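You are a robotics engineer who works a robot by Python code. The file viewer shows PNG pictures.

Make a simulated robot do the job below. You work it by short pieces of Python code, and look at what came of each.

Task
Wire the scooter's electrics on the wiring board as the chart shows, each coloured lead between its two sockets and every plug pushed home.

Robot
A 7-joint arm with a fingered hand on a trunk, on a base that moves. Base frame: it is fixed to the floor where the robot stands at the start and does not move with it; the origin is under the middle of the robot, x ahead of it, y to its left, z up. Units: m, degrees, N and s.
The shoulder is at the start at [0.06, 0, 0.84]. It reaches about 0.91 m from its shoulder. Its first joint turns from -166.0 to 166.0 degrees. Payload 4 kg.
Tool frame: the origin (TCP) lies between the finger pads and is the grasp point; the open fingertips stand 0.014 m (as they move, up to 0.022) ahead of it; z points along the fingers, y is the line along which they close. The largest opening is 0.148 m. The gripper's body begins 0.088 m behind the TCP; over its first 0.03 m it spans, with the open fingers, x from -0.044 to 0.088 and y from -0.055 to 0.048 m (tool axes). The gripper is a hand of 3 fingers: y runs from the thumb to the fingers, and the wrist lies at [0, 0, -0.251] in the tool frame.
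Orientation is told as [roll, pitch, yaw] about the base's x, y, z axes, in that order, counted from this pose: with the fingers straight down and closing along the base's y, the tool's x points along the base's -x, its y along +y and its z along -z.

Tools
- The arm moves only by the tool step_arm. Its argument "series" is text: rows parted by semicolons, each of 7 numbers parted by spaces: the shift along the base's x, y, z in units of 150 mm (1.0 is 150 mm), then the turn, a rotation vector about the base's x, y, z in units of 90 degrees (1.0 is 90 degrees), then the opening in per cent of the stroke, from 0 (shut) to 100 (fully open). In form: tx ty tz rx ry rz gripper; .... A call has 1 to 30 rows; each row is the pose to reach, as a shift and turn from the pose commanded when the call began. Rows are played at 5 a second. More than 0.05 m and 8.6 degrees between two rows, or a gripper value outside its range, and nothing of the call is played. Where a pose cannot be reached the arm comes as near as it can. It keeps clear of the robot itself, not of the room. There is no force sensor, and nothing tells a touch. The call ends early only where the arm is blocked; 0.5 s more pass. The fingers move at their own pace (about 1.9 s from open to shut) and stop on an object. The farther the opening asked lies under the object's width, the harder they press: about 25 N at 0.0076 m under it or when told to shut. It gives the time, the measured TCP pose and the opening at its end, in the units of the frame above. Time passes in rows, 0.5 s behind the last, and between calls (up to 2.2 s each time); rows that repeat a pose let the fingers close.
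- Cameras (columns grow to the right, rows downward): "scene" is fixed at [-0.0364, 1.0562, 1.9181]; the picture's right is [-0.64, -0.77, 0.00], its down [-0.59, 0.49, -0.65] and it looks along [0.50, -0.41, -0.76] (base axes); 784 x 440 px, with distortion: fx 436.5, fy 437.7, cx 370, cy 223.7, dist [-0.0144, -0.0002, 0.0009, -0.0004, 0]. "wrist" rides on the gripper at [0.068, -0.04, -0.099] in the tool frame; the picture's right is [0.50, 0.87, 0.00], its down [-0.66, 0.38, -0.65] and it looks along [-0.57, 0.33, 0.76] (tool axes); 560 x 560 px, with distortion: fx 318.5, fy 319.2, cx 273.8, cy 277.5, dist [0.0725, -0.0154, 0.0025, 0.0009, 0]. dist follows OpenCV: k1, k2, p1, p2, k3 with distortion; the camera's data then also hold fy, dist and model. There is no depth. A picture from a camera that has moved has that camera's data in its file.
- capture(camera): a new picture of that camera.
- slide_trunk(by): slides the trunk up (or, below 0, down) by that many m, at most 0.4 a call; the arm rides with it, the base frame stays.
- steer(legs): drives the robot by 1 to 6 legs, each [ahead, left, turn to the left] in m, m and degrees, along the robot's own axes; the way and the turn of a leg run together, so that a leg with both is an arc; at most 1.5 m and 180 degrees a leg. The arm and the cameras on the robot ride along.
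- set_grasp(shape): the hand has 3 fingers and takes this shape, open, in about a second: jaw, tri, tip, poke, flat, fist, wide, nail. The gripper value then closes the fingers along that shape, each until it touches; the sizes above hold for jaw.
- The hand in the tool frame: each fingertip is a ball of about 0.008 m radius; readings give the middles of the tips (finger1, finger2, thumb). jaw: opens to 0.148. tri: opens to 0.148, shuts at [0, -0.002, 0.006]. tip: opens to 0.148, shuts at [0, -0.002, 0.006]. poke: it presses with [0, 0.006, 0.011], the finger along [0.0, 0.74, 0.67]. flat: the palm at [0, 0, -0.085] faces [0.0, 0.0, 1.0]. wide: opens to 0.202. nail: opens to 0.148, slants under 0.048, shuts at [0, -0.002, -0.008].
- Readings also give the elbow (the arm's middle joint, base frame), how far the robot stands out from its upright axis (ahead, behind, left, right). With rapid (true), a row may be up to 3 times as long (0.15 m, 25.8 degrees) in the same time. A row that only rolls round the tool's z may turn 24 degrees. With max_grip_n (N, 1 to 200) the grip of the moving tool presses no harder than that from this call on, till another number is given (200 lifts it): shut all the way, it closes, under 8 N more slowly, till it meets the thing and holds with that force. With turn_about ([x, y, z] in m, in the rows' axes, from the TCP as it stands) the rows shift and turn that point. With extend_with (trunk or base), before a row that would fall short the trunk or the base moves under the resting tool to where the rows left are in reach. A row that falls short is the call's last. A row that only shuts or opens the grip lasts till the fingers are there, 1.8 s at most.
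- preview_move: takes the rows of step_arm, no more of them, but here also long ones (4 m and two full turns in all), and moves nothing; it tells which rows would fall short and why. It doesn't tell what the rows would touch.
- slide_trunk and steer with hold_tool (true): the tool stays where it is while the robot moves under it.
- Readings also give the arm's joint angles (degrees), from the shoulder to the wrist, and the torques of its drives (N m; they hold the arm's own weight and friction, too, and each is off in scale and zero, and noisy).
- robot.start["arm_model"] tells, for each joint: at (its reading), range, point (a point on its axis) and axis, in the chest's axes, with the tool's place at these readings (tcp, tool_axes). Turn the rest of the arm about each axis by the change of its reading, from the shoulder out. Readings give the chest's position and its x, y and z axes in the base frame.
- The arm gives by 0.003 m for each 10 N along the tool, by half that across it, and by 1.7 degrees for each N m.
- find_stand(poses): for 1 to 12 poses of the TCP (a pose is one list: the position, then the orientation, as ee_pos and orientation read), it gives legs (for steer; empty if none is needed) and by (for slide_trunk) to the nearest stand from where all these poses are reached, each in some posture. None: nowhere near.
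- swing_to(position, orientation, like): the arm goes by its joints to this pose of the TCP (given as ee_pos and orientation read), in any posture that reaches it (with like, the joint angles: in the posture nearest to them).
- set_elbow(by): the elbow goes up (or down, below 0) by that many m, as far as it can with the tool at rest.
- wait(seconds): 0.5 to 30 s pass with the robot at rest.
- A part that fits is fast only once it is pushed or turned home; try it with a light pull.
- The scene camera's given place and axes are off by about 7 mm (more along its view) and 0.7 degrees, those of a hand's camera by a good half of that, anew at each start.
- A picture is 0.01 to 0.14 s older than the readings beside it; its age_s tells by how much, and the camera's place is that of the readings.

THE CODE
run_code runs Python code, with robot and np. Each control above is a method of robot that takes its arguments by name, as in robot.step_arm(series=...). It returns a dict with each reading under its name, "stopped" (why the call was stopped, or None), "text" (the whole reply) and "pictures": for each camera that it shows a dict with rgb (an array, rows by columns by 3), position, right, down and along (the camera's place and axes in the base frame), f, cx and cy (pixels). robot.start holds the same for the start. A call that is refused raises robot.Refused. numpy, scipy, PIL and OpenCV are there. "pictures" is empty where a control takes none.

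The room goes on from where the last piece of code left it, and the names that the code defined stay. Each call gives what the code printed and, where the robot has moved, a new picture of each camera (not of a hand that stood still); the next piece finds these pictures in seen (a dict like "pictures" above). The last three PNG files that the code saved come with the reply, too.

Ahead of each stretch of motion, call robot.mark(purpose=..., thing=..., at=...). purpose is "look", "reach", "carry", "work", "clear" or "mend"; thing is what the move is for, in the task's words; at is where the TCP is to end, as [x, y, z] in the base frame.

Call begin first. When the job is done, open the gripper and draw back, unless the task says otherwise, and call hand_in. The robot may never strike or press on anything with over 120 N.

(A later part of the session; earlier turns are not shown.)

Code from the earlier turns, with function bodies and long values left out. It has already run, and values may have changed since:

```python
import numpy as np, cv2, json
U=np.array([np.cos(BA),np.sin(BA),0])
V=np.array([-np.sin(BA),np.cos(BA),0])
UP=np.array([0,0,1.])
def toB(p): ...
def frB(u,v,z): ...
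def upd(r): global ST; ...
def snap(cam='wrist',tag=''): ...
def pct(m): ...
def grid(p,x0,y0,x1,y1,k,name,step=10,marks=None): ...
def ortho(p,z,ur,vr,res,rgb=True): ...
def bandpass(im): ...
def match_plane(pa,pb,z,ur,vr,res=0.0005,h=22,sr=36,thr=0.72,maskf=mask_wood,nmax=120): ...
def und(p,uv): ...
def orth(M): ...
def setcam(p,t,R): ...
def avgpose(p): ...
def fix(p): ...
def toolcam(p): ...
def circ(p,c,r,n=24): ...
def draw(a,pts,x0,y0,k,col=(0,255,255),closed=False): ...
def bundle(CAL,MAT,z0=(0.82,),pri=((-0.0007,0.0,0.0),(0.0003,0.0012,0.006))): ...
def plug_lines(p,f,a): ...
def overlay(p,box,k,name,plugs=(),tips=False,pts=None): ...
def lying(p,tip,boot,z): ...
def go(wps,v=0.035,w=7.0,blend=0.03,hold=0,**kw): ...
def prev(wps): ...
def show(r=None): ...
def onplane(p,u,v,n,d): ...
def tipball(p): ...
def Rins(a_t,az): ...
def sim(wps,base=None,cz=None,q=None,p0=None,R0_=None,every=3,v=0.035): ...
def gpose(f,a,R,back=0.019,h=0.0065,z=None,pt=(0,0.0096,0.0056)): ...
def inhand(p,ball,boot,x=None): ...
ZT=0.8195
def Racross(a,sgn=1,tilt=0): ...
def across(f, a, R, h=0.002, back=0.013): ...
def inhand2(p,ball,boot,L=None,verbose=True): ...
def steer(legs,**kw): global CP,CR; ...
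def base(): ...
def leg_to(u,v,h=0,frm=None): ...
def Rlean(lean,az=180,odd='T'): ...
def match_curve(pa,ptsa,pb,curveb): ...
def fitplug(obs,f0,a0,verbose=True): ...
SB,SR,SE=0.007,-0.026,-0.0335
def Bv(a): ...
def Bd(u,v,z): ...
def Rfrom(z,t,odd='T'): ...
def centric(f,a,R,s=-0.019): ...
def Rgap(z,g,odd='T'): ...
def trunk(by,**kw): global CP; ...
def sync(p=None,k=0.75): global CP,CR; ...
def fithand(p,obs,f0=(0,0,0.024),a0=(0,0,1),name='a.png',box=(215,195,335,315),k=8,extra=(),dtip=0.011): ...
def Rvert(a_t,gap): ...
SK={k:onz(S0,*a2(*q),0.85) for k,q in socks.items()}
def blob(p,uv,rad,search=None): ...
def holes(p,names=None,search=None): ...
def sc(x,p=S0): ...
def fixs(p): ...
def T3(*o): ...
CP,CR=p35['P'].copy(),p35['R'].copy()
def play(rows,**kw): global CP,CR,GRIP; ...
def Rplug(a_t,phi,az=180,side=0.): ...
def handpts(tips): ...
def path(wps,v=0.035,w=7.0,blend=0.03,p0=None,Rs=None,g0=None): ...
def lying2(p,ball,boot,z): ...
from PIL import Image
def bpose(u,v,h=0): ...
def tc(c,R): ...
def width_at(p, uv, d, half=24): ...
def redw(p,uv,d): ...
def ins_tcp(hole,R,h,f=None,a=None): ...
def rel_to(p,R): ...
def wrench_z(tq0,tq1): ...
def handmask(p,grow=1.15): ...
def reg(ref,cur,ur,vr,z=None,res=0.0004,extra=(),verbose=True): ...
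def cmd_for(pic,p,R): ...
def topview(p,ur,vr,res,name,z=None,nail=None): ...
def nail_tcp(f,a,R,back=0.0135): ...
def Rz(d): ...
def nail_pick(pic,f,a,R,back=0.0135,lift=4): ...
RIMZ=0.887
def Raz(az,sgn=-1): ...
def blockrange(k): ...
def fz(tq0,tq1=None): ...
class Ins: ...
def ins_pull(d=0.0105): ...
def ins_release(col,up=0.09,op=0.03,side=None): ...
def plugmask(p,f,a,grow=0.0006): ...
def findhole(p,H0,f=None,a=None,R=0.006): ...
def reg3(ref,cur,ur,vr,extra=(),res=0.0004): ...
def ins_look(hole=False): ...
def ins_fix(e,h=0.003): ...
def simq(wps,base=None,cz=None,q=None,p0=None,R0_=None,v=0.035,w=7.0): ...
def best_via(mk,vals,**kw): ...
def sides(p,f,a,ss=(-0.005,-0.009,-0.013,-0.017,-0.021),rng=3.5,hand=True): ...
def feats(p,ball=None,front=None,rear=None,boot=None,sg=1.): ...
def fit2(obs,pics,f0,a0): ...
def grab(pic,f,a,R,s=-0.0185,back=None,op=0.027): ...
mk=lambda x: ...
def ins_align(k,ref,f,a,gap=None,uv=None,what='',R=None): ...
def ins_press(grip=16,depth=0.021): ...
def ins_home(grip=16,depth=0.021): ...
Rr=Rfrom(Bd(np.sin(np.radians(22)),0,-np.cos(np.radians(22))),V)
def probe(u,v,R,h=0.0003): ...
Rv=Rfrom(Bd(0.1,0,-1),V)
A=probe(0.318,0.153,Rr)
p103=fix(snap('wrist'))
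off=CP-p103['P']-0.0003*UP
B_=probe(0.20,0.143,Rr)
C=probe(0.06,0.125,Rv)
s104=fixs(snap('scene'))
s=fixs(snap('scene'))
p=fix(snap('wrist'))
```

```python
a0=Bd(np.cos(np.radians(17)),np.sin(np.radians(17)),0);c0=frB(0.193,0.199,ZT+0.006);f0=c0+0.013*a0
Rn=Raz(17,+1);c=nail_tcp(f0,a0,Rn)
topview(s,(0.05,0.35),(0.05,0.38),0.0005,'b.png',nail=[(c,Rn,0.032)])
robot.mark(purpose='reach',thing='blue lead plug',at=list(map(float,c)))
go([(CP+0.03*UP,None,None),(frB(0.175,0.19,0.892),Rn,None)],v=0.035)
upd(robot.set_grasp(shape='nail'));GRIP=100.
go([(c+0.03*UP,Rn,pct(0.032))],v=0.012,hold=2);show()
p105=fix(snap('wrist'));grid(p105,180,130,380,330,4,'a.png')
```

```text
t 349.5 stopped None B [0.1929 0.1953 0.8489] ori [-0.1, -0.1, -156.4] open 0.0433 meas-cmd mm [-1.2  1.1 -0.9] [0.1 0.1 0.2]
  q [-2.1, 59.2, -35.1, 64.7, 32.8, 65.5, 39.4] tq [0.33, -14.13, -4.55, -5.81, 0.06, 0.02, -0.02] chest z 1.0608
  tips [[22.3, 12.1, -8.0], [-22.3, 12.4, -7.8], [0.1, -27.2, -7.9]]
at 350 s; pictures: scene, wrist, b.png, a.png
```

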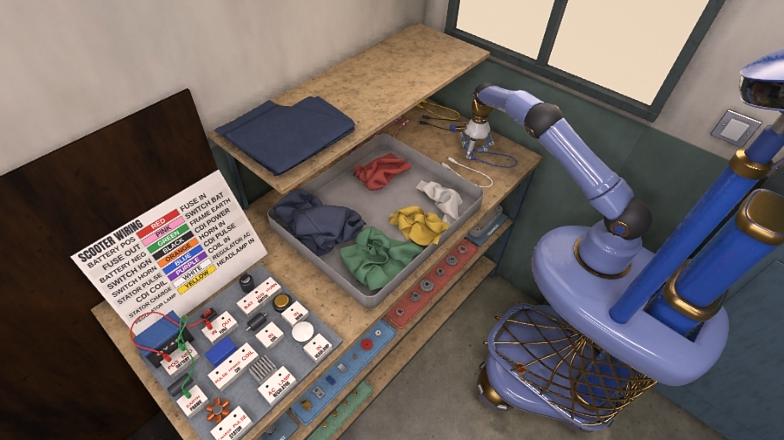

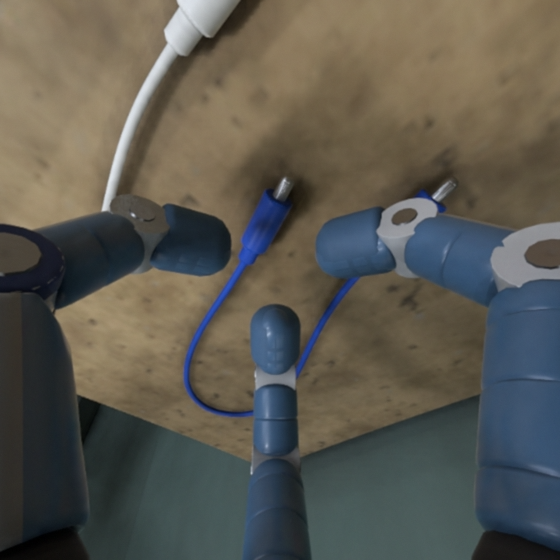

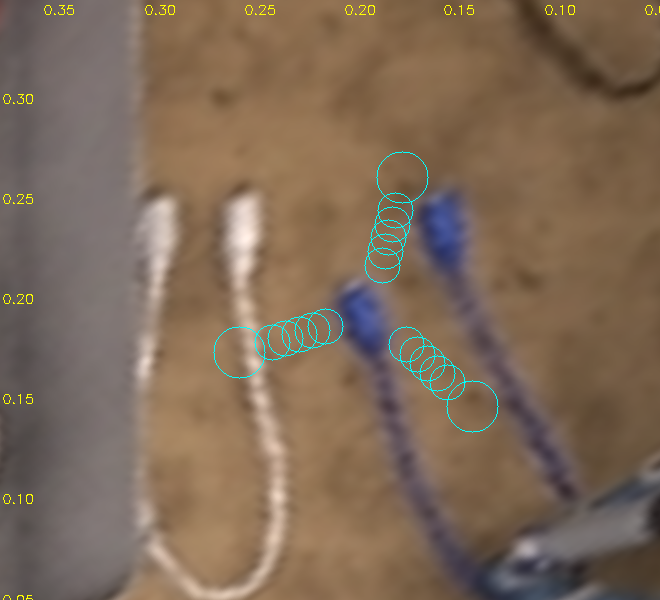

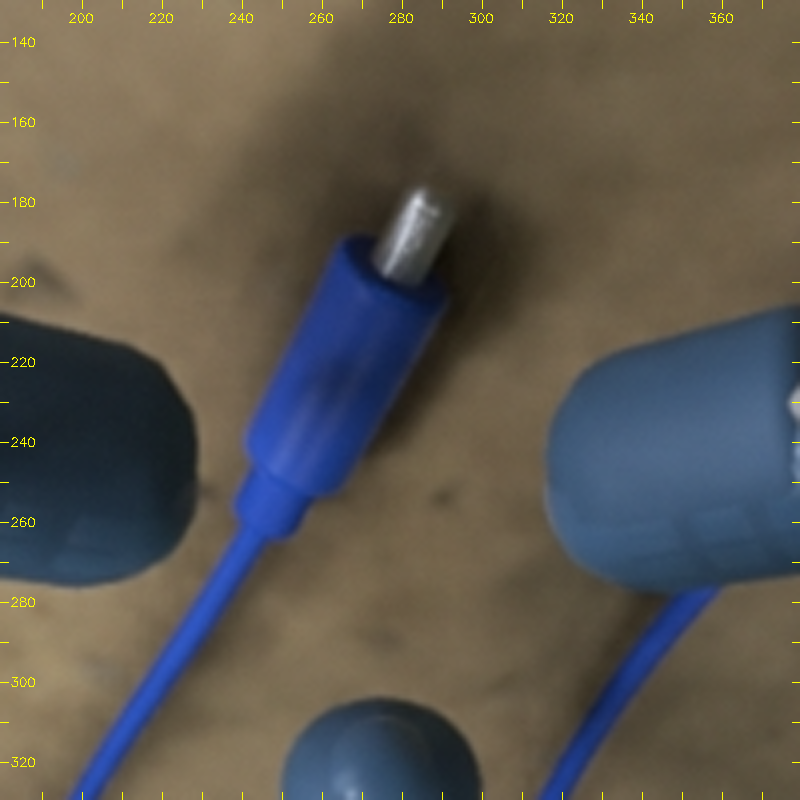

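```python
f,a=lying2(p105,(287,182),(246.5,258),ZT+0.006);print(toB(f),Bv(a),np.degrees(np.arctan2(a@V,a@U)))
Rn=Racross(a,+1);c=nail_tcp(f,a,Rn)
overlay(p105,(200,150,340,290),5,'a.png',plugs=[(f,a)])
topview(p105,(0.10,0.30),(0.10,0.30),0.0003,'b.png',nail=[(c,Rn,0.032)]);print(toB(c))
```

```text
length 0.0405 (0.0405)
[0.2039 0.2056 0.8255] [0.9321 0.3622 0.    ] 21.237332802861737
[0.1932 0.196  0.8198]
at 350 s; pictures: a.png, b.png
```

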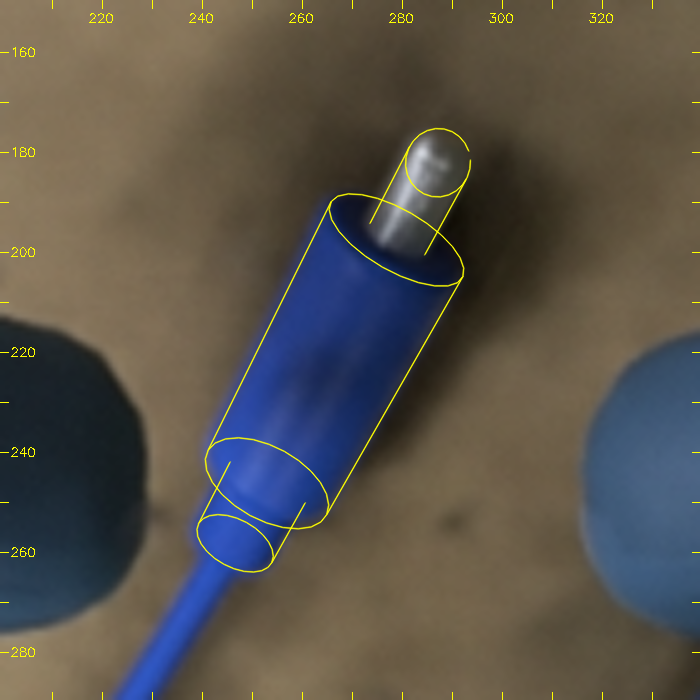

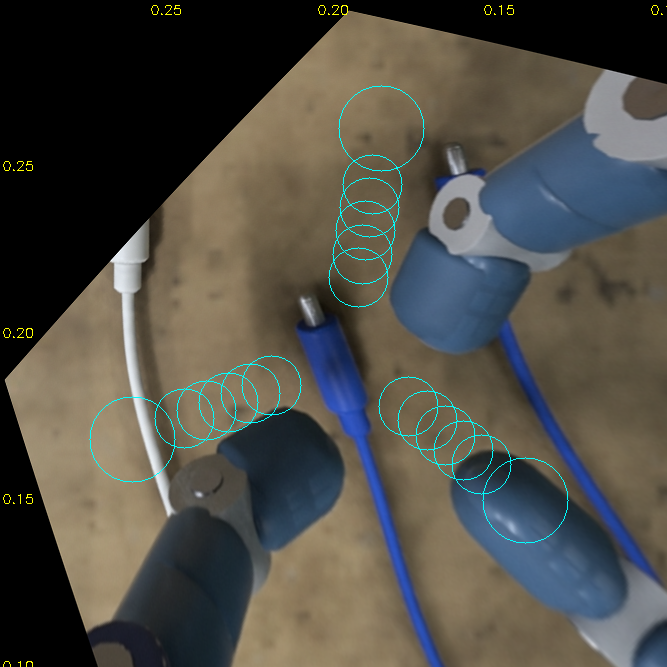

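```python
nail_pick(p105,f,a,Rn)
p106=fix(snap('wrist'));grid(p106,180,150,380,350,4,'a.png')
```

```text
down [0.1929 0.1962 0.8198] want [0.1932 0.196  0.8198]
t 352.1 stopped None B [0.1928 0.1966 0.8198] ori [-0.3, 0.3, -152.6] open 0.0167 meas-cmd mm [-2.   1.2  0.4] [ 0.4 -0.  -0.1]
  q [-1.2, 61.3, -32.9, 65.5, 33.1, 61.9, 35.0] tq [0.53, -13.17, -4.03, -4.87, 0.01, -0.03, -0.02] chest z 1.0608
  tips [[13.7, 7.6, -8.3], [-13.4, 8.5, -8.1], [0.2, -15.9, -7.6]]
t 353.4 stopped None B [0.1935 0.1961 0.8504] ori [-0.3, 0.3, -152.6] open 0.0149 meas-cmd mm [-1.3  0.7 -1. ] [ 0.4 -0.  -0.1]
  q [-2.2, 59.4, -35.6, 64.7, 33.8, 65.4, 34.9] tq [0.71, -13.58, -4.53, -6.05, 0.08, 0.15, -0.01] chest z 1.062
  tips [[11.8, 6.7, -9.0], [-11.1, 6.6, -8.6], [0.2, -15.9, -7.6]]
at 353 s; pictures: scene, wrist, a.png
```

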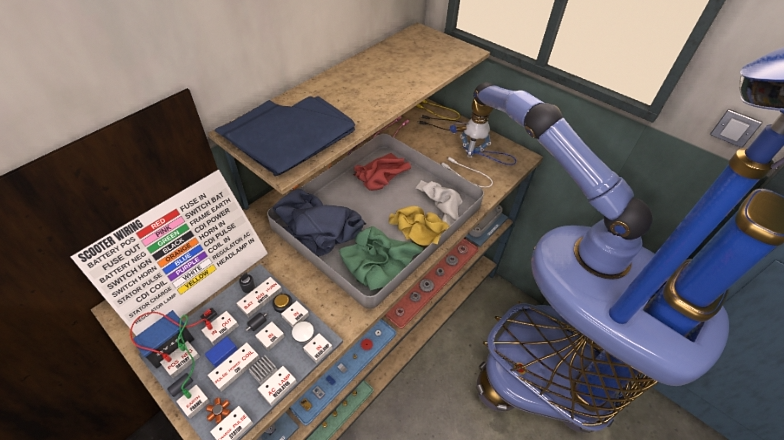

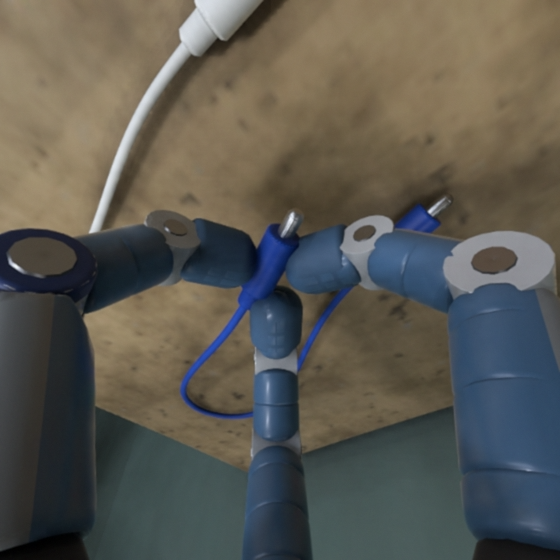

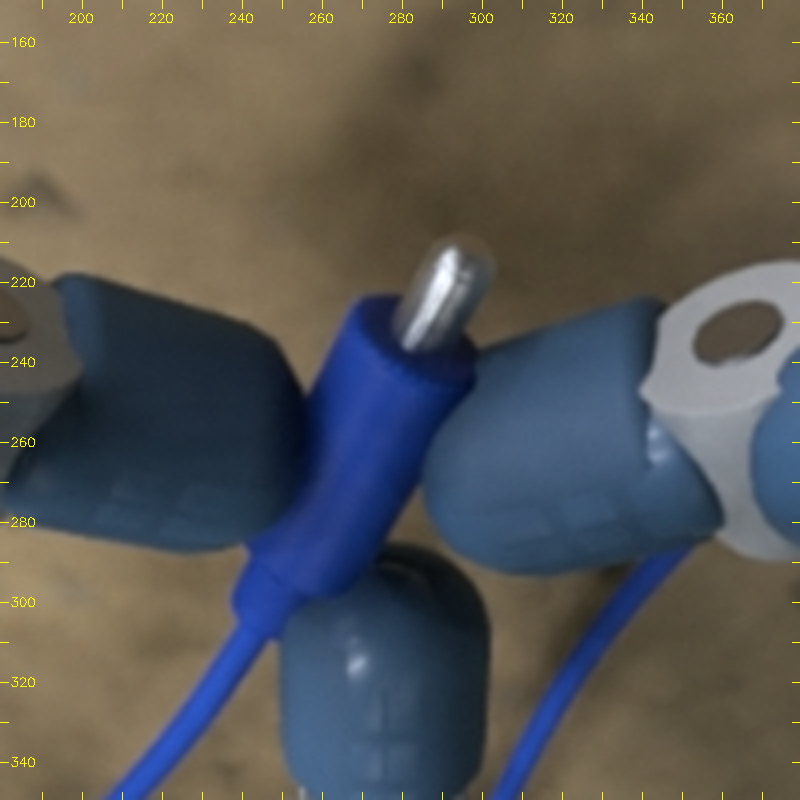

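```python
Rd=Raz(95,+1);pe=frB(0.222,0.416,0.8935)
w=[(frB(0.20,0.25,0.915),Raz(45,+1),None),(frB(0.218,0.385,0.922),Rd,None),(frB(0.222,0.414,0.905),Rd,None),(pe,Rd,None)]
Q,e=simq(w);print(Q[-1].round(0),e)
robot.mark(purpose='carry',thing='blue lead plug (hang over tub rim to regrip end-on)',at=list(map(float,pe)))
go(w,v=0.025,blend=0.012,hold=1);show()
p107=fix(snap('wrist'));s=fixs(snap('scene'));grid(s,400,100,540,220,6,'a.png')
```

```text
[-16.  55. -23.  59.  20.  69. -10.] 0.00013377320469790485
t 356.7 stopped None B [0.2215 0.4157 0.8928] ori [0.0, 0.1, -78.6] open 0.0137 meas-cmd mm [-0.4 -0.4 -0.7] [ 0.1  0.  -0. ]
  q [-15.8, 54.5, -20.4, 59.5, 17.7, 68.8, -8.8] tq [0.69, -13.68, -2.3, -6.21, 0.12, -0.06, -0.03] chest z 1.062
  tips [[11.8, 6.7, -9.0], [-11.1, 6.6, -8.6], [-0.5, -15.9, -7.3]]
at 357 s; pictures: scene, wrist, a.png
```

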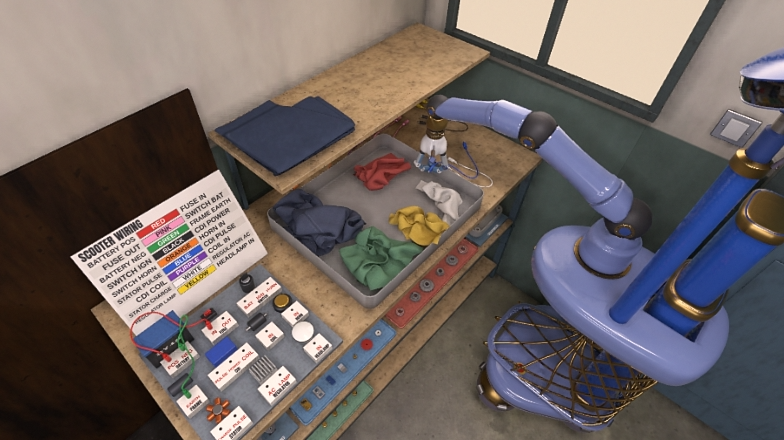

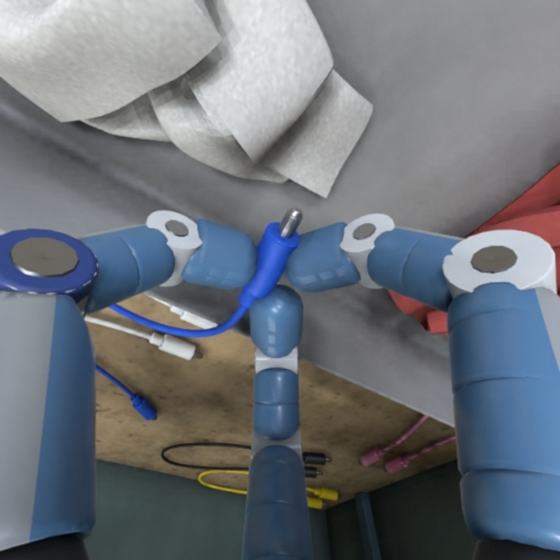

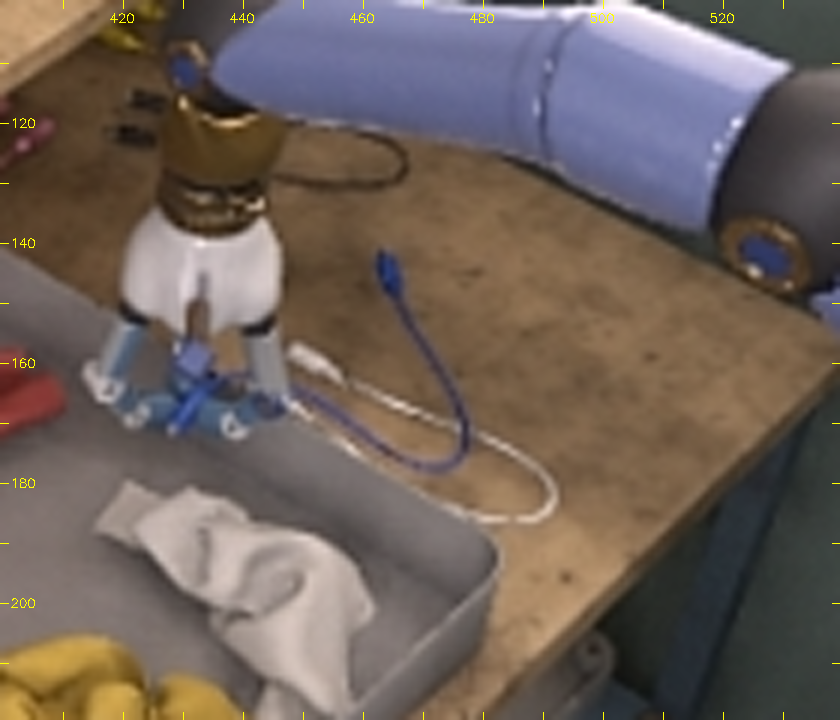

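```python
pu=frB(0.21,0.425,0.945)
robot.mark(purpose='clear',thing='blue lead plug',at=list(map(float,pu)))
play([(CP,CR,pct(0.04))]*3)
go([(CP+0.02*UP,None,None),(pu,None,None)],v=0.025,hold=2);show()
p108=fix(snap('wrist'));s108=fixs(snap('scene'));grid(s108,400,100,540,220,6,'b.png');grid(p108,170,150,370,350,4,'a.png')
```

```text
t 360.3 stopped None B [0.2101 0.4254 0.9456] ori [0.0, 0.1, -78.6] open 0.0387 meas-cmd mm [0.1 0.4 0.6] [ 0.1  0.  -0. ]
  q [-18.3, 49.2, -22.9, 60.6, 17.9, 73.3, -8.1] tq [0.67, -13.56, -2.34, -6.71, 0.08, 0.13, -0.03] chest z 1.0606
  tips [[23.6, 14.2, -8.9], [-23.7, 14.3, -7.8], [-0.3, -29.0, -8.3]]
at 360 s; pictures: scene, wrist, b.png, a.png
```

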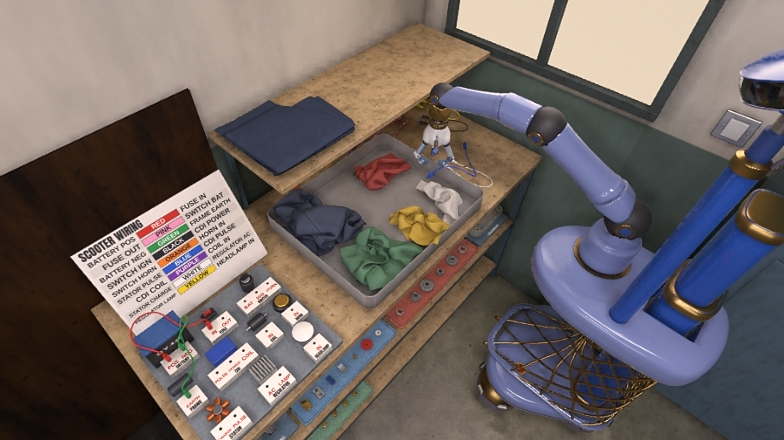

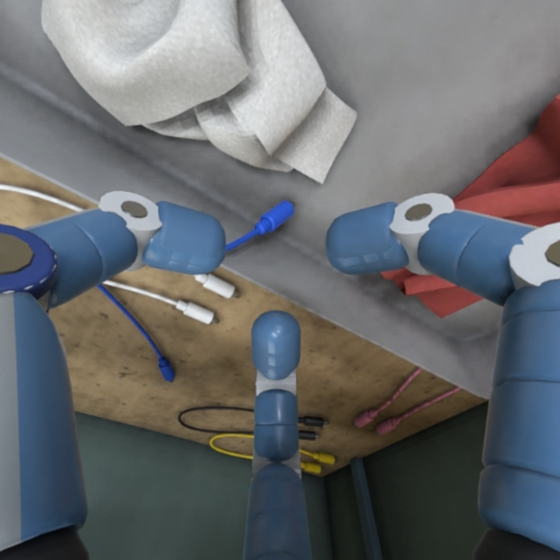

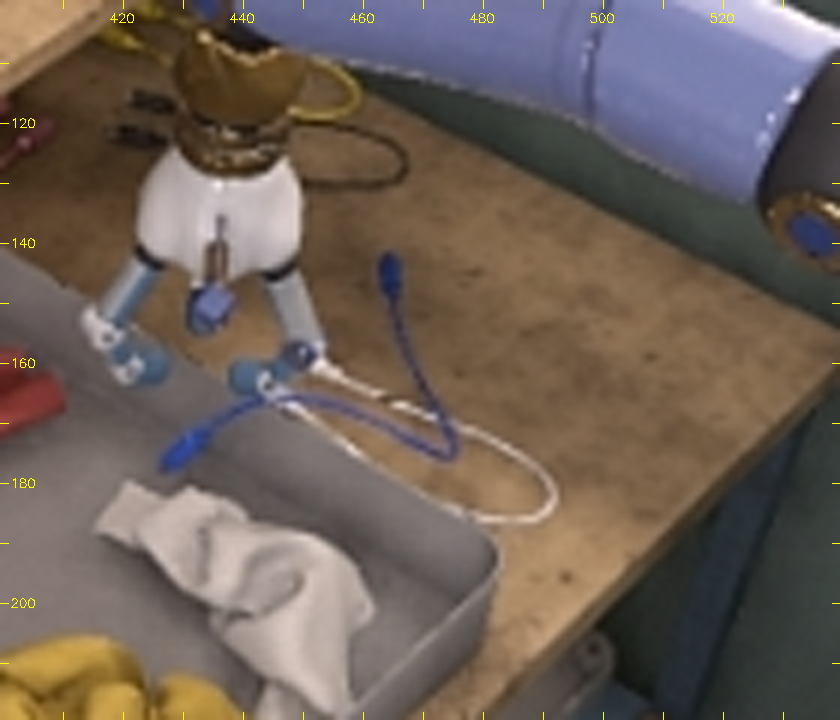

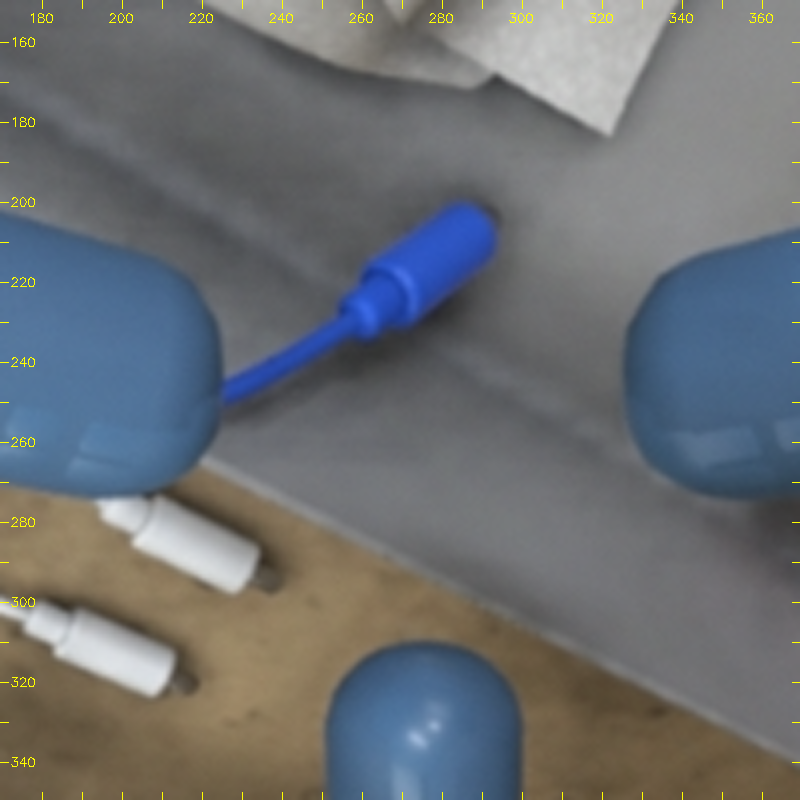

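```python
grid(s108,418,160,450,186,24,'b.png',step=2)
obs=feats(p108,front=(286.5,207),rear=(267,223.5),boot=(260,229),sg=0.8)+[(s108,0.,427.5,176.5,0.7),(s108,SE,434.3,171.2,0.7)]
f,a=fit2(obs,[p108],frB(0.23,0.42,0.835),Bd(0.2,0.4,-0.85))
overlay(p108,(230,170,330,270),7,'a.png',plugs=[(f,a)]);overlay(s108,(418,160,450,186),24,'c.png',plugs=[(f,a)])
print(np.degrees(np.arccos(-a[2])))
```

```text
widths [16.9 17.3 17.9 18.3 18.3]
res [ 0.3  0.2 -0.6  0.2  0.1 -0.2 -0.   0.1 -1.4  0.1  0.6  0.2  0.   0.2 -0.3  0.1  0.  -0.3] sd mm [1.1 1.2 2.6] deg [1.5 1.8]
front [0.2367 0.4031 0.8339] axis [ 0.4364  0.314  -0.8432] grasp pt [0.2284 0.3971 0.8499]
32.520738323274244
at 360 s; pictures: b.png, a.png, c.png
```

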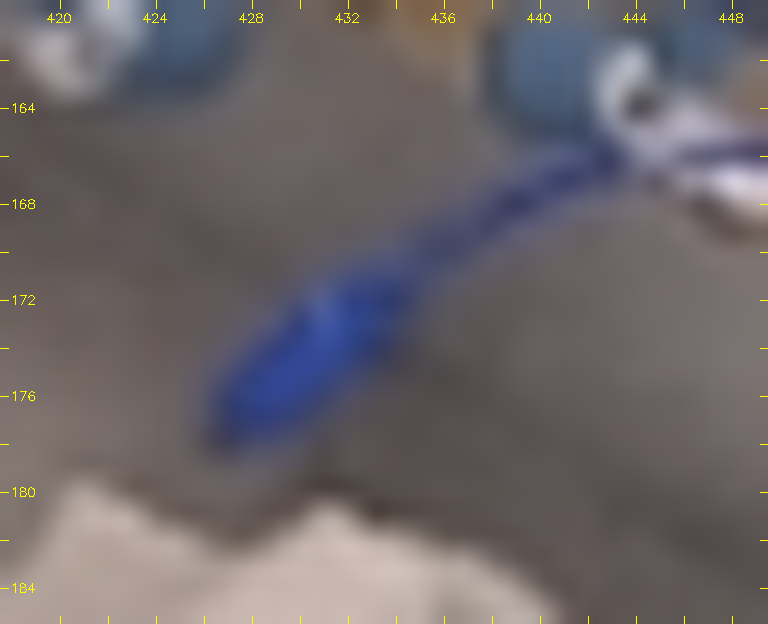

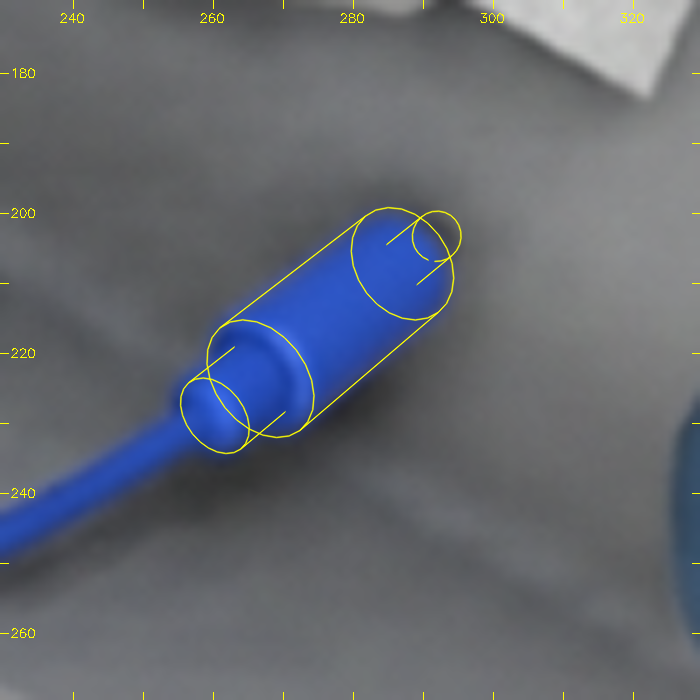

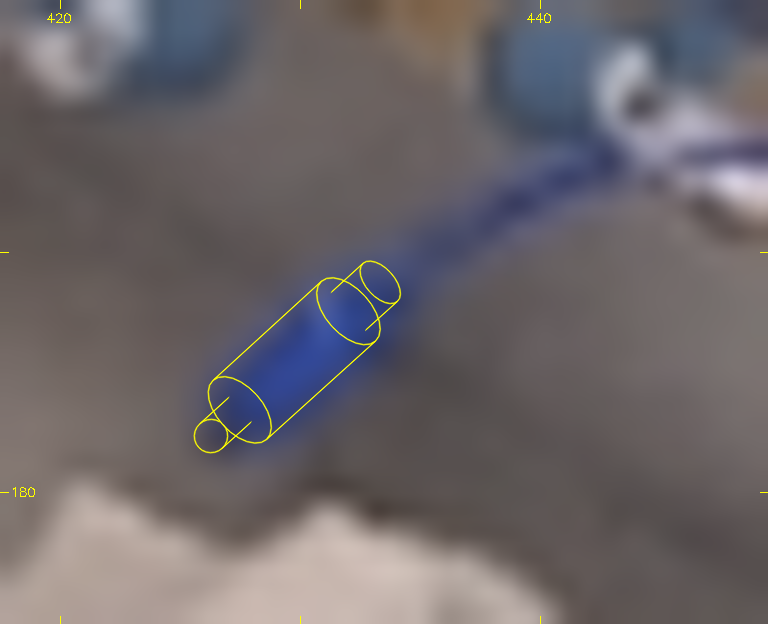

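```python
def jawtips(op):
    r=0.008+op/2
    return np.array([[r*np.cos(np.radians(z)),r*np.sin(np.radians(z)),0.006] for z in (30,150,-90)])
def handsph(p,R,op,tips=None):
    hp=handpts(jawtips(op) if tips is None else tips);o=[]
    for i in range(3):
        ch=hp[4*i:4*i+4]
        for (c0,r0),(c1,r1) in zip(ch[:-1],ch[1:]):
            for t in np.linspace(0,1,6): o.append(np.r_[toB(p+R@(c0+(c1-c0)*t)),r0+(r1-r0)*t,i])
    for c,r in hp[12:]+[(np.array([0,0,-0.18]),0.04),(np.array([0,0,-0.251]),0.05)]: o.append(np.r_[toB(p+R@c),r,3])
    return np.array(o)
def boxd(S,lo,hi):
    d=np.maximum(np.maximum(np.array(lo)-S[:,:3],S[:,:3]-np.array(hi)),0);return np.linalg.norm(d,axis=1)-S[:,3]
def tubclear(f,a,R,op=0.027,s=-0.0185):
    S=handsph(tc(f+s*a,R),R,op);rim=boxd(S,(0.03,0.370,0.8),(0.47,0.373,RIMZ)).min();sh=boxd(S,(0.31,0,1.10),(0.6,0.957,1.12)).min()
    cord=np.array([toB(f-a*x) for x in np.linspace(0.034,0.06,5)]);cd=(np.linalg.norm(S[:,None,:3]-cord[None],axis=2)-S[:,3:4]).min()-0.002
    return np.round([rim*1e3,sh*1e3,cd*1e3,np.degrees(np.arccos(a@R[:,2]))],1)
fg,ag=frB(0.225,0.402,0.85)+0.0185*Bd(0,0.42,-0.9),Bd(0,0.42,-0.9)
print('green ref',tubclear(fg,ag,Rgap(Bd(0,-0.17,-1),-V)),tubclear(fg,ag,Rgap(Bd(0,-0.087,-1),-V)))
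for lu in (0,0.15,0.3,0.45):
  for lv in (0.17,0.27,0.37):
    print(lu,lv,[tubclear(f,a,Rgap(Bd(lu,-lv,-1),Rz(g)@-V)).tolist() for g in (-10,0,10)])
```

```text
green ref [ 0.6 35.  10.9 34.7] [-3.  35.  11.3 30. ]
0 0.17 [[-9.6, 31.4, 3.4, 38.9], [-4.0, 31.4, -0.2, 38.9], [-9.6, 31.4, -2.5, 38.9]]
0 0.27 [[-5.7, 31.4, 4.0, 42.9], [-0.1, 31.4, -0.5, 42.9], [-5.7, 31.4, -4.3, 42.9]]
0 0.37 [[-1.9, 32.0, 4.4, 47.0], [3.4, 32.0, -0.1, 47.0], [-1.9, 32.0, -5.3, 47.0]]
0.15 0.17 [[-7.9, 69.0, 7.9, 33.5], [-5.9, 69.0, 5.6, 33.5], [-11.3, 69.0, 2.9, 33.5]]
0.15 0.27 [[-4.7, 68.4, 7.7, 38.1], [-1.3, 68.4, 5.2, 38.1], [-7.2, 68.4, 1.4, 38.1]]
0.15 0.37 [[-1.5, 67.8, 7.5, 42.6], [2.9, 67.8, 5.0, 42.6], [-3.1, 67.8, 0.6, 42.6]]
0.3 0.17 [[-7.3, 104.5, 10.0, 29.5], [-7.6, 104.5, 9.0, 29.5], [-13.3, 104.5, 7.9, 29.5]]
0.3 0.27 [[-3.9, 103.4, 9.7, 34.4], [-2.9, 103.4, 8.5, 34.4], [-9.2, 103.4, 6.8, 34.4]]
0.3 0.37 [[-1.1, 102.1, 9.5, 39.2], [1.7, 102.1, 8.0, 39.2], [-4.6, 102.1, 5.9, 39.2]]
0.45 0.17 [[-6.3, 117.6, 11.3, 27.3], [-8.0, 122.9, 10.9, 27.3], [-14.0, 129.7, 9.9, 27.3]]
0.45 0.27 [[-3.7, 120.5, 10.6, 32.3], [-3.5, 126.4, 10.4, 32.3], [-10.3, 133.8, 9.2, 32.3]]
0.45 0.37 [[-1.2, 123.7, 10.0, 37.1], [0.9, 130.4, 9.9, 37.1], [-6.0, 133.6, 8.5, 37.1]]
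at 360 s; pictures: none, as the robot has not moved
```

```python
Rg=Rgap(Bd(0.38,-0.37,-1),Rz(-3)@-V);print(tubclear(f,a,Rg,0.025))
cg=tc(f-0.0185*a,Rg);pl=cg+np.array([0,0,0.05])+0.018*V-0.015*U
Q,e=simq([(pl,Rg,None),(cg,Rg,None)]);print(Q[-1].round(0),e)
robot.mark(purpose='reach',thing='blue lead plug',at=list(map(float,cg)))
upd(robot.set_grasp(shape='jaw'));GRIP=100.
go([(frB(0.205,0.425,0.94),Rfrom(Bd(0.1,-0.1,-1),Rz(60)@V),pct(0.034)),(pl,Rg,None)],v=0.02,hold=2);show()
p109=fix(snap('wrist'));s109=fixs(snap('scene'));overlay(p109,(200,170,350,320),5,'a.png',plugs=[(f,a)])
```

```text
[  2.5 119.3   8.6  37.9]
[-45.  60. -53.  85.  34.  37.  89.] 0.00014890530993810107
t 365.2 stopped None B [0.2126 0.4185 0.9053] ori [18.0, 21.8, -176.4] open 0.0332 meas-cmd mm [0.9 1.4 0.5] [-0.  -0.1  0.2]
  q [-50.9, 54.4, -56.7, 87.4, 29.5, 41.4, 91.2] tq [0.29, -11.77, -7.34, -4.71, -0.14, -0.65, -0.02] chest z 1.0605
  tips [[20.6, 11.9, 6.4], [-21.5, 11.7, 5.9], [0.2, -25.2, 6.6]]
at 365 s; pictures: scene, wrist, a.png
```

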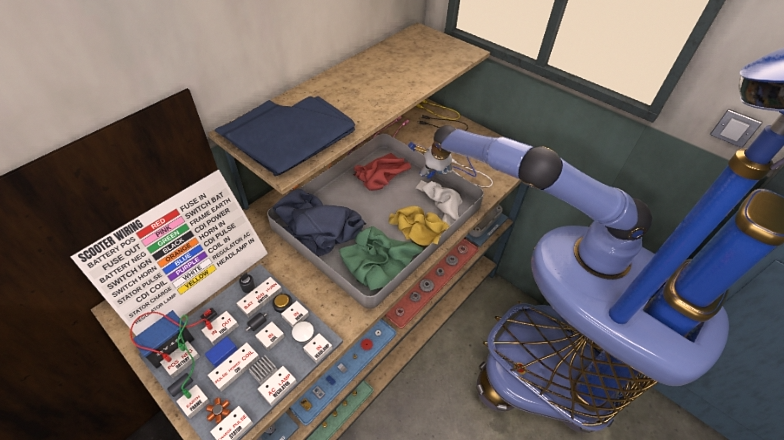

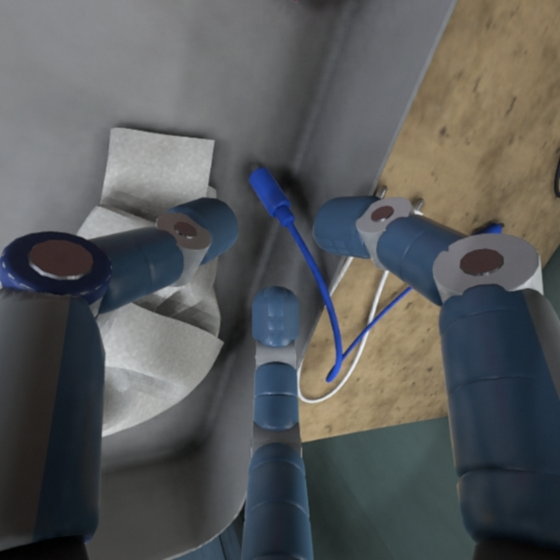

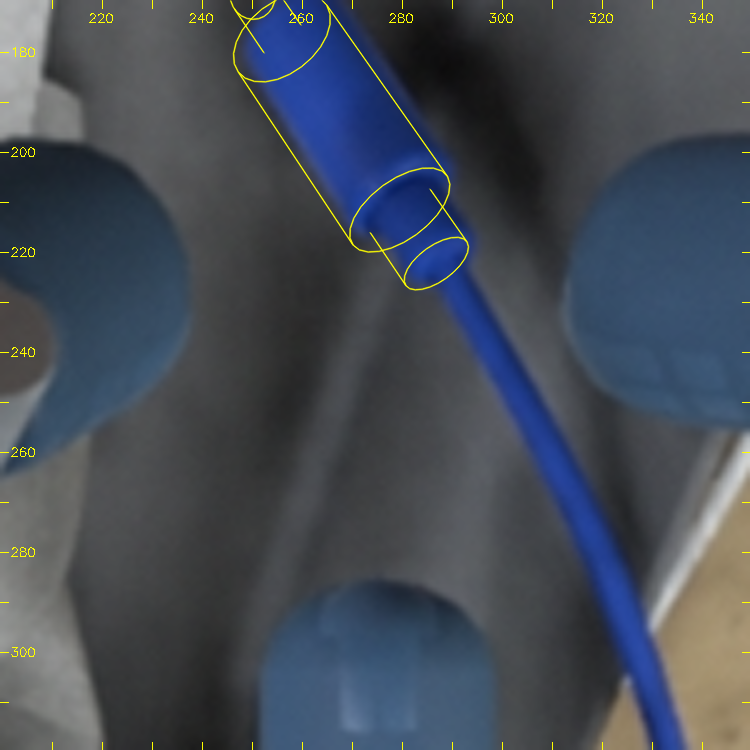

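```python
print(T3((p109,214,140),(p108,322,183)),T3((p109,111,128),(p108,357,116)),T3((p109,209,186),(p108,293,167)))
obs=feats(p108,front=(286.5,207),rear=(267,223.5),boot=(260,229),sg=1.2)+feats(p109,front=(259,176.5),rear=(280,208.5),boot=(287.5,219.5),sg=0.7)
f,a=fit2(obs,[p109],f,a)
overlay(p109,(220,150,320,250),7,'a.png',plugs=[(f,a)])
print(tubclear(f,a,Rg,0.025))
S=handsph(tc(f-0.0185*a,Rg),Rg,0.025);print(S[S[:,4]==2][::2].round(3))
def drawhand(pic,p,R,op,name,box=(0,0,560,560),k=2):
    a_=grid(pic,*box,k,None,step=20)
    for x in handsph(p,R,op):
        c=frB(*x[:3])
        if x[4]<3 and (c-pic['position'])@pic['along']>0.03: draw(a_,circ(pic,c,x[3]),box[0],box[1],k,closed=True)
    Image.fromarray(a_).save(name)
drawhand(p109,tc(f-0.0185*a,Rg),Rg,0.025,'b.png',(80,60,420,400),3)
```

```text
(array([0.2469, 0.4293, 0.8299]), 0.3) (array([0.2366, 0.4728, 0.8308]), 0.4) (array([0.2245, 0.426 , 0.8288]), 0.7)
widths [23.1 23.6 24.  24.  23.4]
res [ 0.1  1.4  0.7  1.   1.5  0.5 -0.7 -0.8  0.5  1.1 -0.4  0.2 -1.4  0.1 -1.9  0.4 -2.2  0.3 -1.9  0.2 -0.6 -0.4] sd mm [0.3 0.6 1. ] deg [0.8 1.4]
front [0.2377 0.4014 0.833 ] axis [ 0.4301  0.2635 -0.8635] grasp pt [0.2296 0.3964 0.8494]
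[  1.7 118.2   9.1  34.8]
[[0.233 0.416 0.843 0.009 2.   ]
 [0.231 0.424 0.85  0.01  2.   ]
 [0.228 0.433 0.858 0.012 2.   ]
 [0.227 0.437 0.861 0.012 2.   ]
 [0.225 0.446 0.867 0.013 2.   ]
 [0.223 0.455 0.873 0.014 2.   ]
 [0.222 0.46  0.876 0.014 2.   ]
 [0.215 0.46  0.894 0.014 2.   ]
 [0.208 0.461 0.913 0.013 2.   ]]
at 365 s; pictures: a.png, b.png
```

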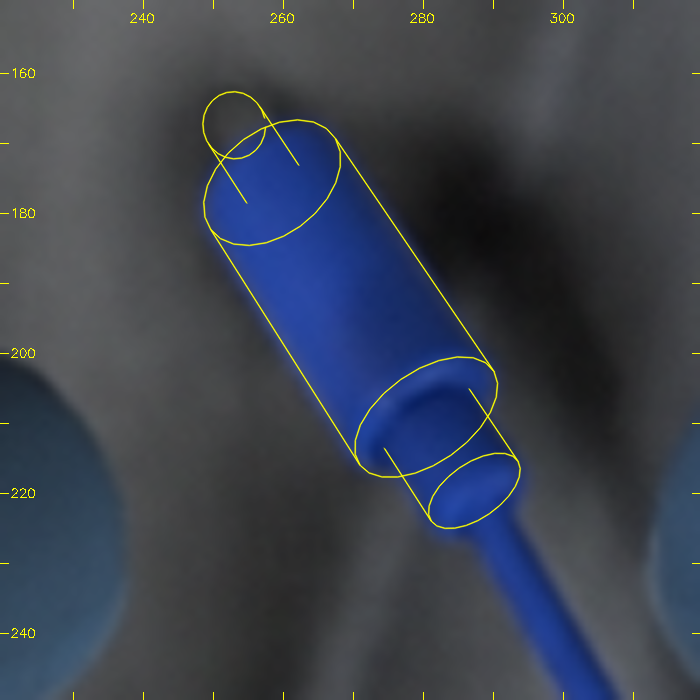

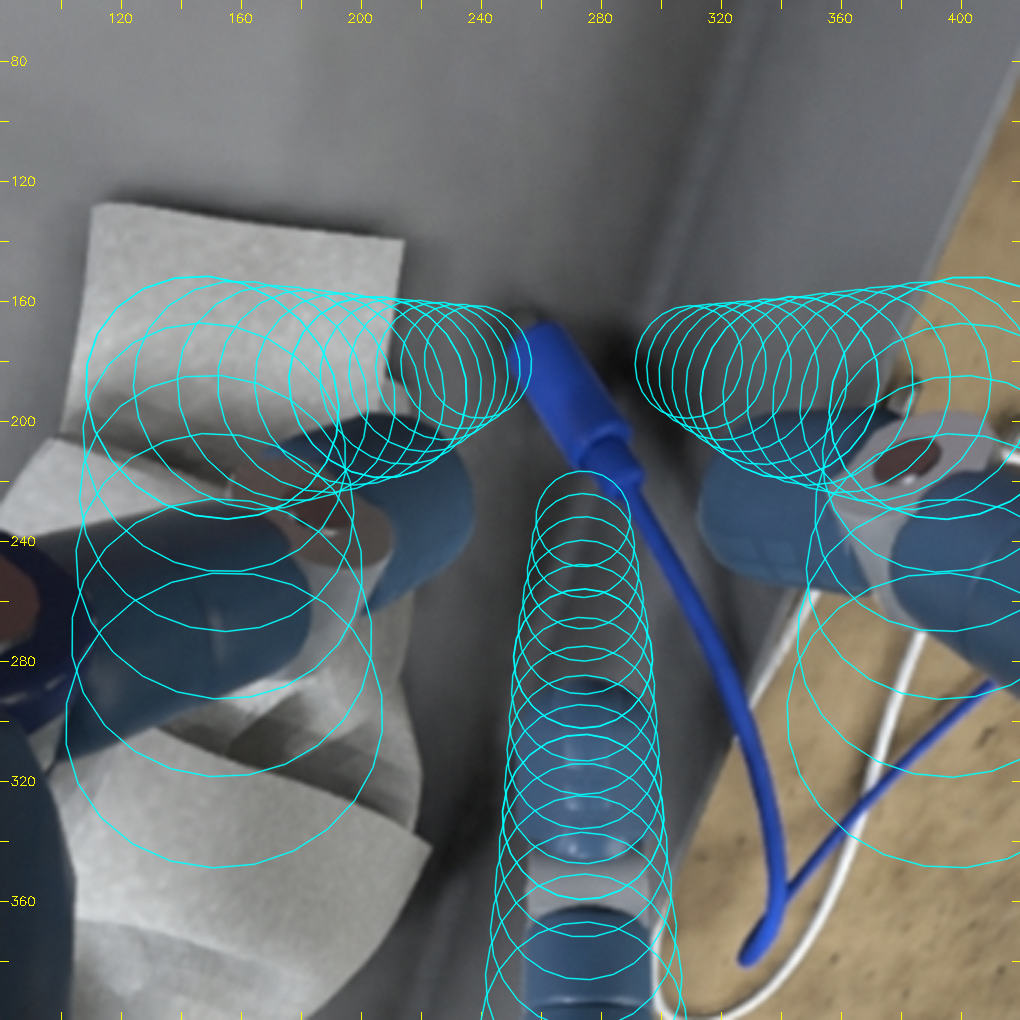

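```python
p110=grab(p109,f,a,Rg,back=0.02*UP+0.011*V-0.003*U,op=0.026)
p111=fix(snap('wrist'));grid(p111,215,195,335,315,7,'a.png')
```

```text
centre error (tool mm) [2.4 1.2 0.1]
t 368.0 stopped None B [0.2273 0.396  0.8546] ori [18.1, 21.9, -176.3] open 0.014 meas-cmd mm [-1.5 -0.5 -0.4] [-0.1 -0.2  0.4]
  q [-44.9, 59.3, -52.1, 85.3, 32.0, 36.5, 89.2] tq [0.71, -12.86, -7.34, -4.3, -0.04, -0.65, -0.03] chest z 1.0605
  tips [[12.1, 5.5, 4.6], [-12.3, 6.7, 4.9], [0.0, -12.3, 4.6]]
at 368 s; pictures: scene, wrist, b.png, a.png
```

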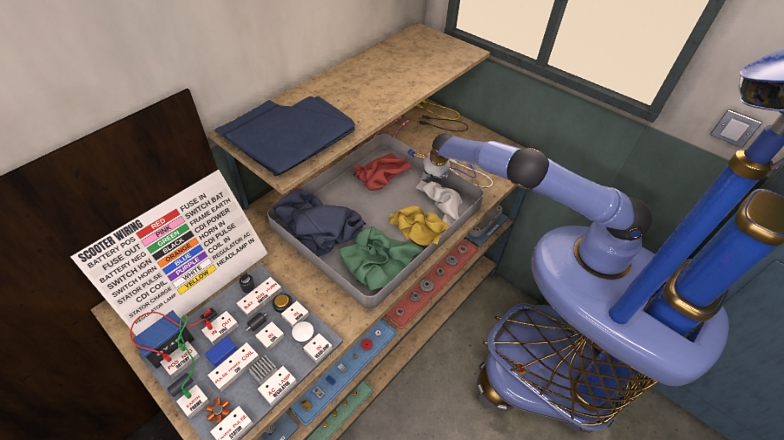

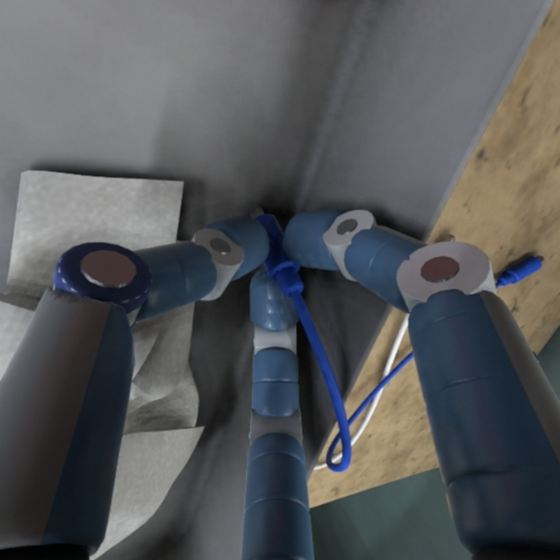

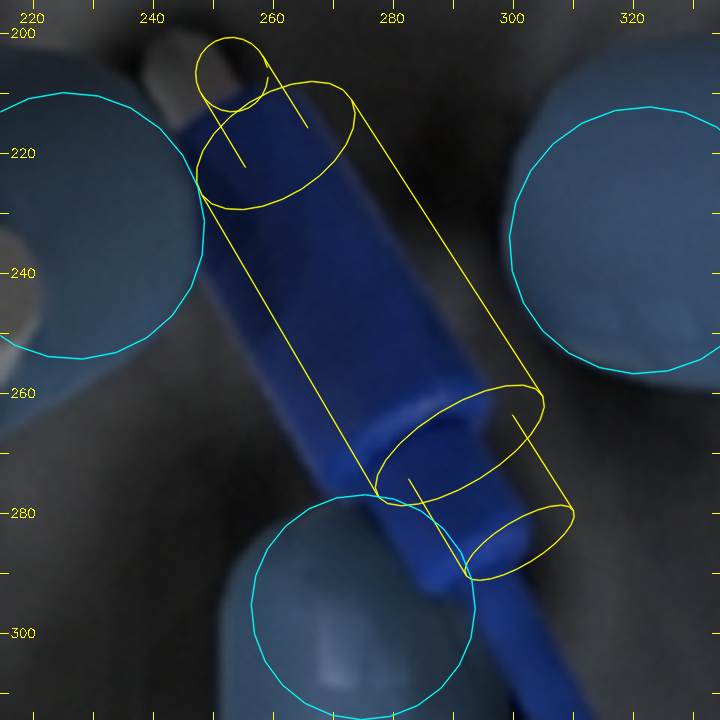

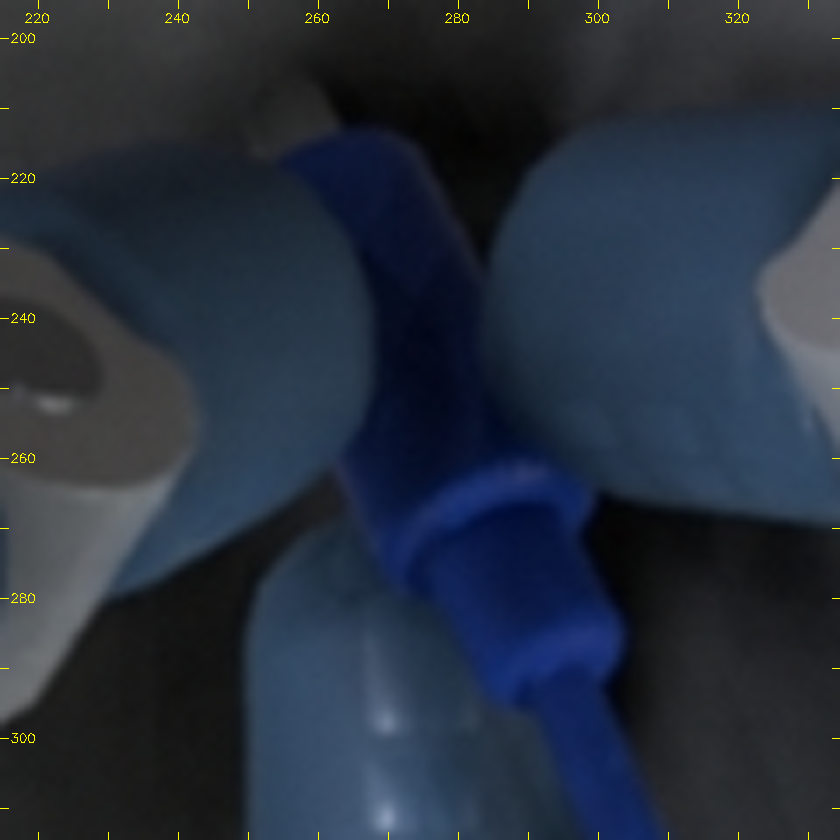

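```python
sync(p111)
Rt=Rgap(Bd(.25,-.25,-1),-V)
w=[(CP+0.045*UP+0.008*V-0.012*U,None,None),(frB(0.17,0.31,1.01),Rt,None),(frB(0.12,0.21,1.14),Rt,None),(frB(0.07,0.19,1.245),Rt,None),(frB(-0.02,0.23,1.25),Rt,None),(frB(-0.10,0.34,1.24),Rt,None)]
sim(w,every=4)
robot.mark(purpose='carry',thing='blue lead to CDI PULSE',at=list(map(float,SK['CDI_PULSE']+0.045*UP)))
go(w,v=0.03,blend=0.03,hold=1);show()
p112=fix(snap('wrist'));grid(p112,215,195,335,315,7,'a.png');s=fixs(snap('scene'));grid(s,420,40,600,220,5,'b.png')
```

```text
0 [0.226 0.398 0.865] [-45.  58. -53.  85.  32.  38.  89.] e 0.0 elb [-0.15  0.55  1.22] wr [0.141 0.48  1.086]
4 [0.189 0.348 0.965] [-43.  44. -56.  89.  26.  47.  79.] e 0.0 elb [-0.18  0.51  1.29] wr [0.119 0.416 1.196]
8 [0.148 0.265 1.068] [-37.  31. -61.  87.  20.  60.  68.] e 0.0 elb [-0.21  0.45  1.34] wr [0.089 0.325 1.304]
12 [0.102 0.203 1.178] [-33.  23. -65.  77.  15.  74.  62.] e 0.0 elb [-0.24  0.41  1.37] wr [0.043 0.262 1.414]
16 [0.013 0.215 1.248] [-61.  -2. -72.  82. -13.  83.  79.] e 0.0 elb [-0.35  0.34  1.4 ] wr [-0.046  0.275  1.485]
20 [-0.08   0.312  1.243] [-56. -25. -33.  99. -31.  94. 112.] e 0.0 elb [-0.43  0.26  1.38] wr [-0.139  0.371  1.479]
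22 [-0.1   0.34  1.24] [-56. -26. -27. 102. -30.  95. 117.] e 0.0 elb [-0.43  0.26  1.38] wr [-0.159  0.399  1.476]
t 374.2 stopped None B [-0.1007  0.3413  1.2396] ori [13.5, 14.0, -173.9] open 0.0079 meas-cmd mm [-0.8  1.2 -0.4] [ 0.1  0.1 -0.3]
  q [-55.1, -25.9, -25.9, 102.1, -29.7, 95.4, 117.8] tq [0.41, 0.07, 1.91, -6.94, -0.18, -0.17, -0.03] chest z 1.0608
  tips [[11.4, 6.1, 6.2], [-12.1, 5.6, 5.9], [0.7, -11.2, 5.7]]
at 375 s; pictures: scene, wrist, a.png, b.png
```

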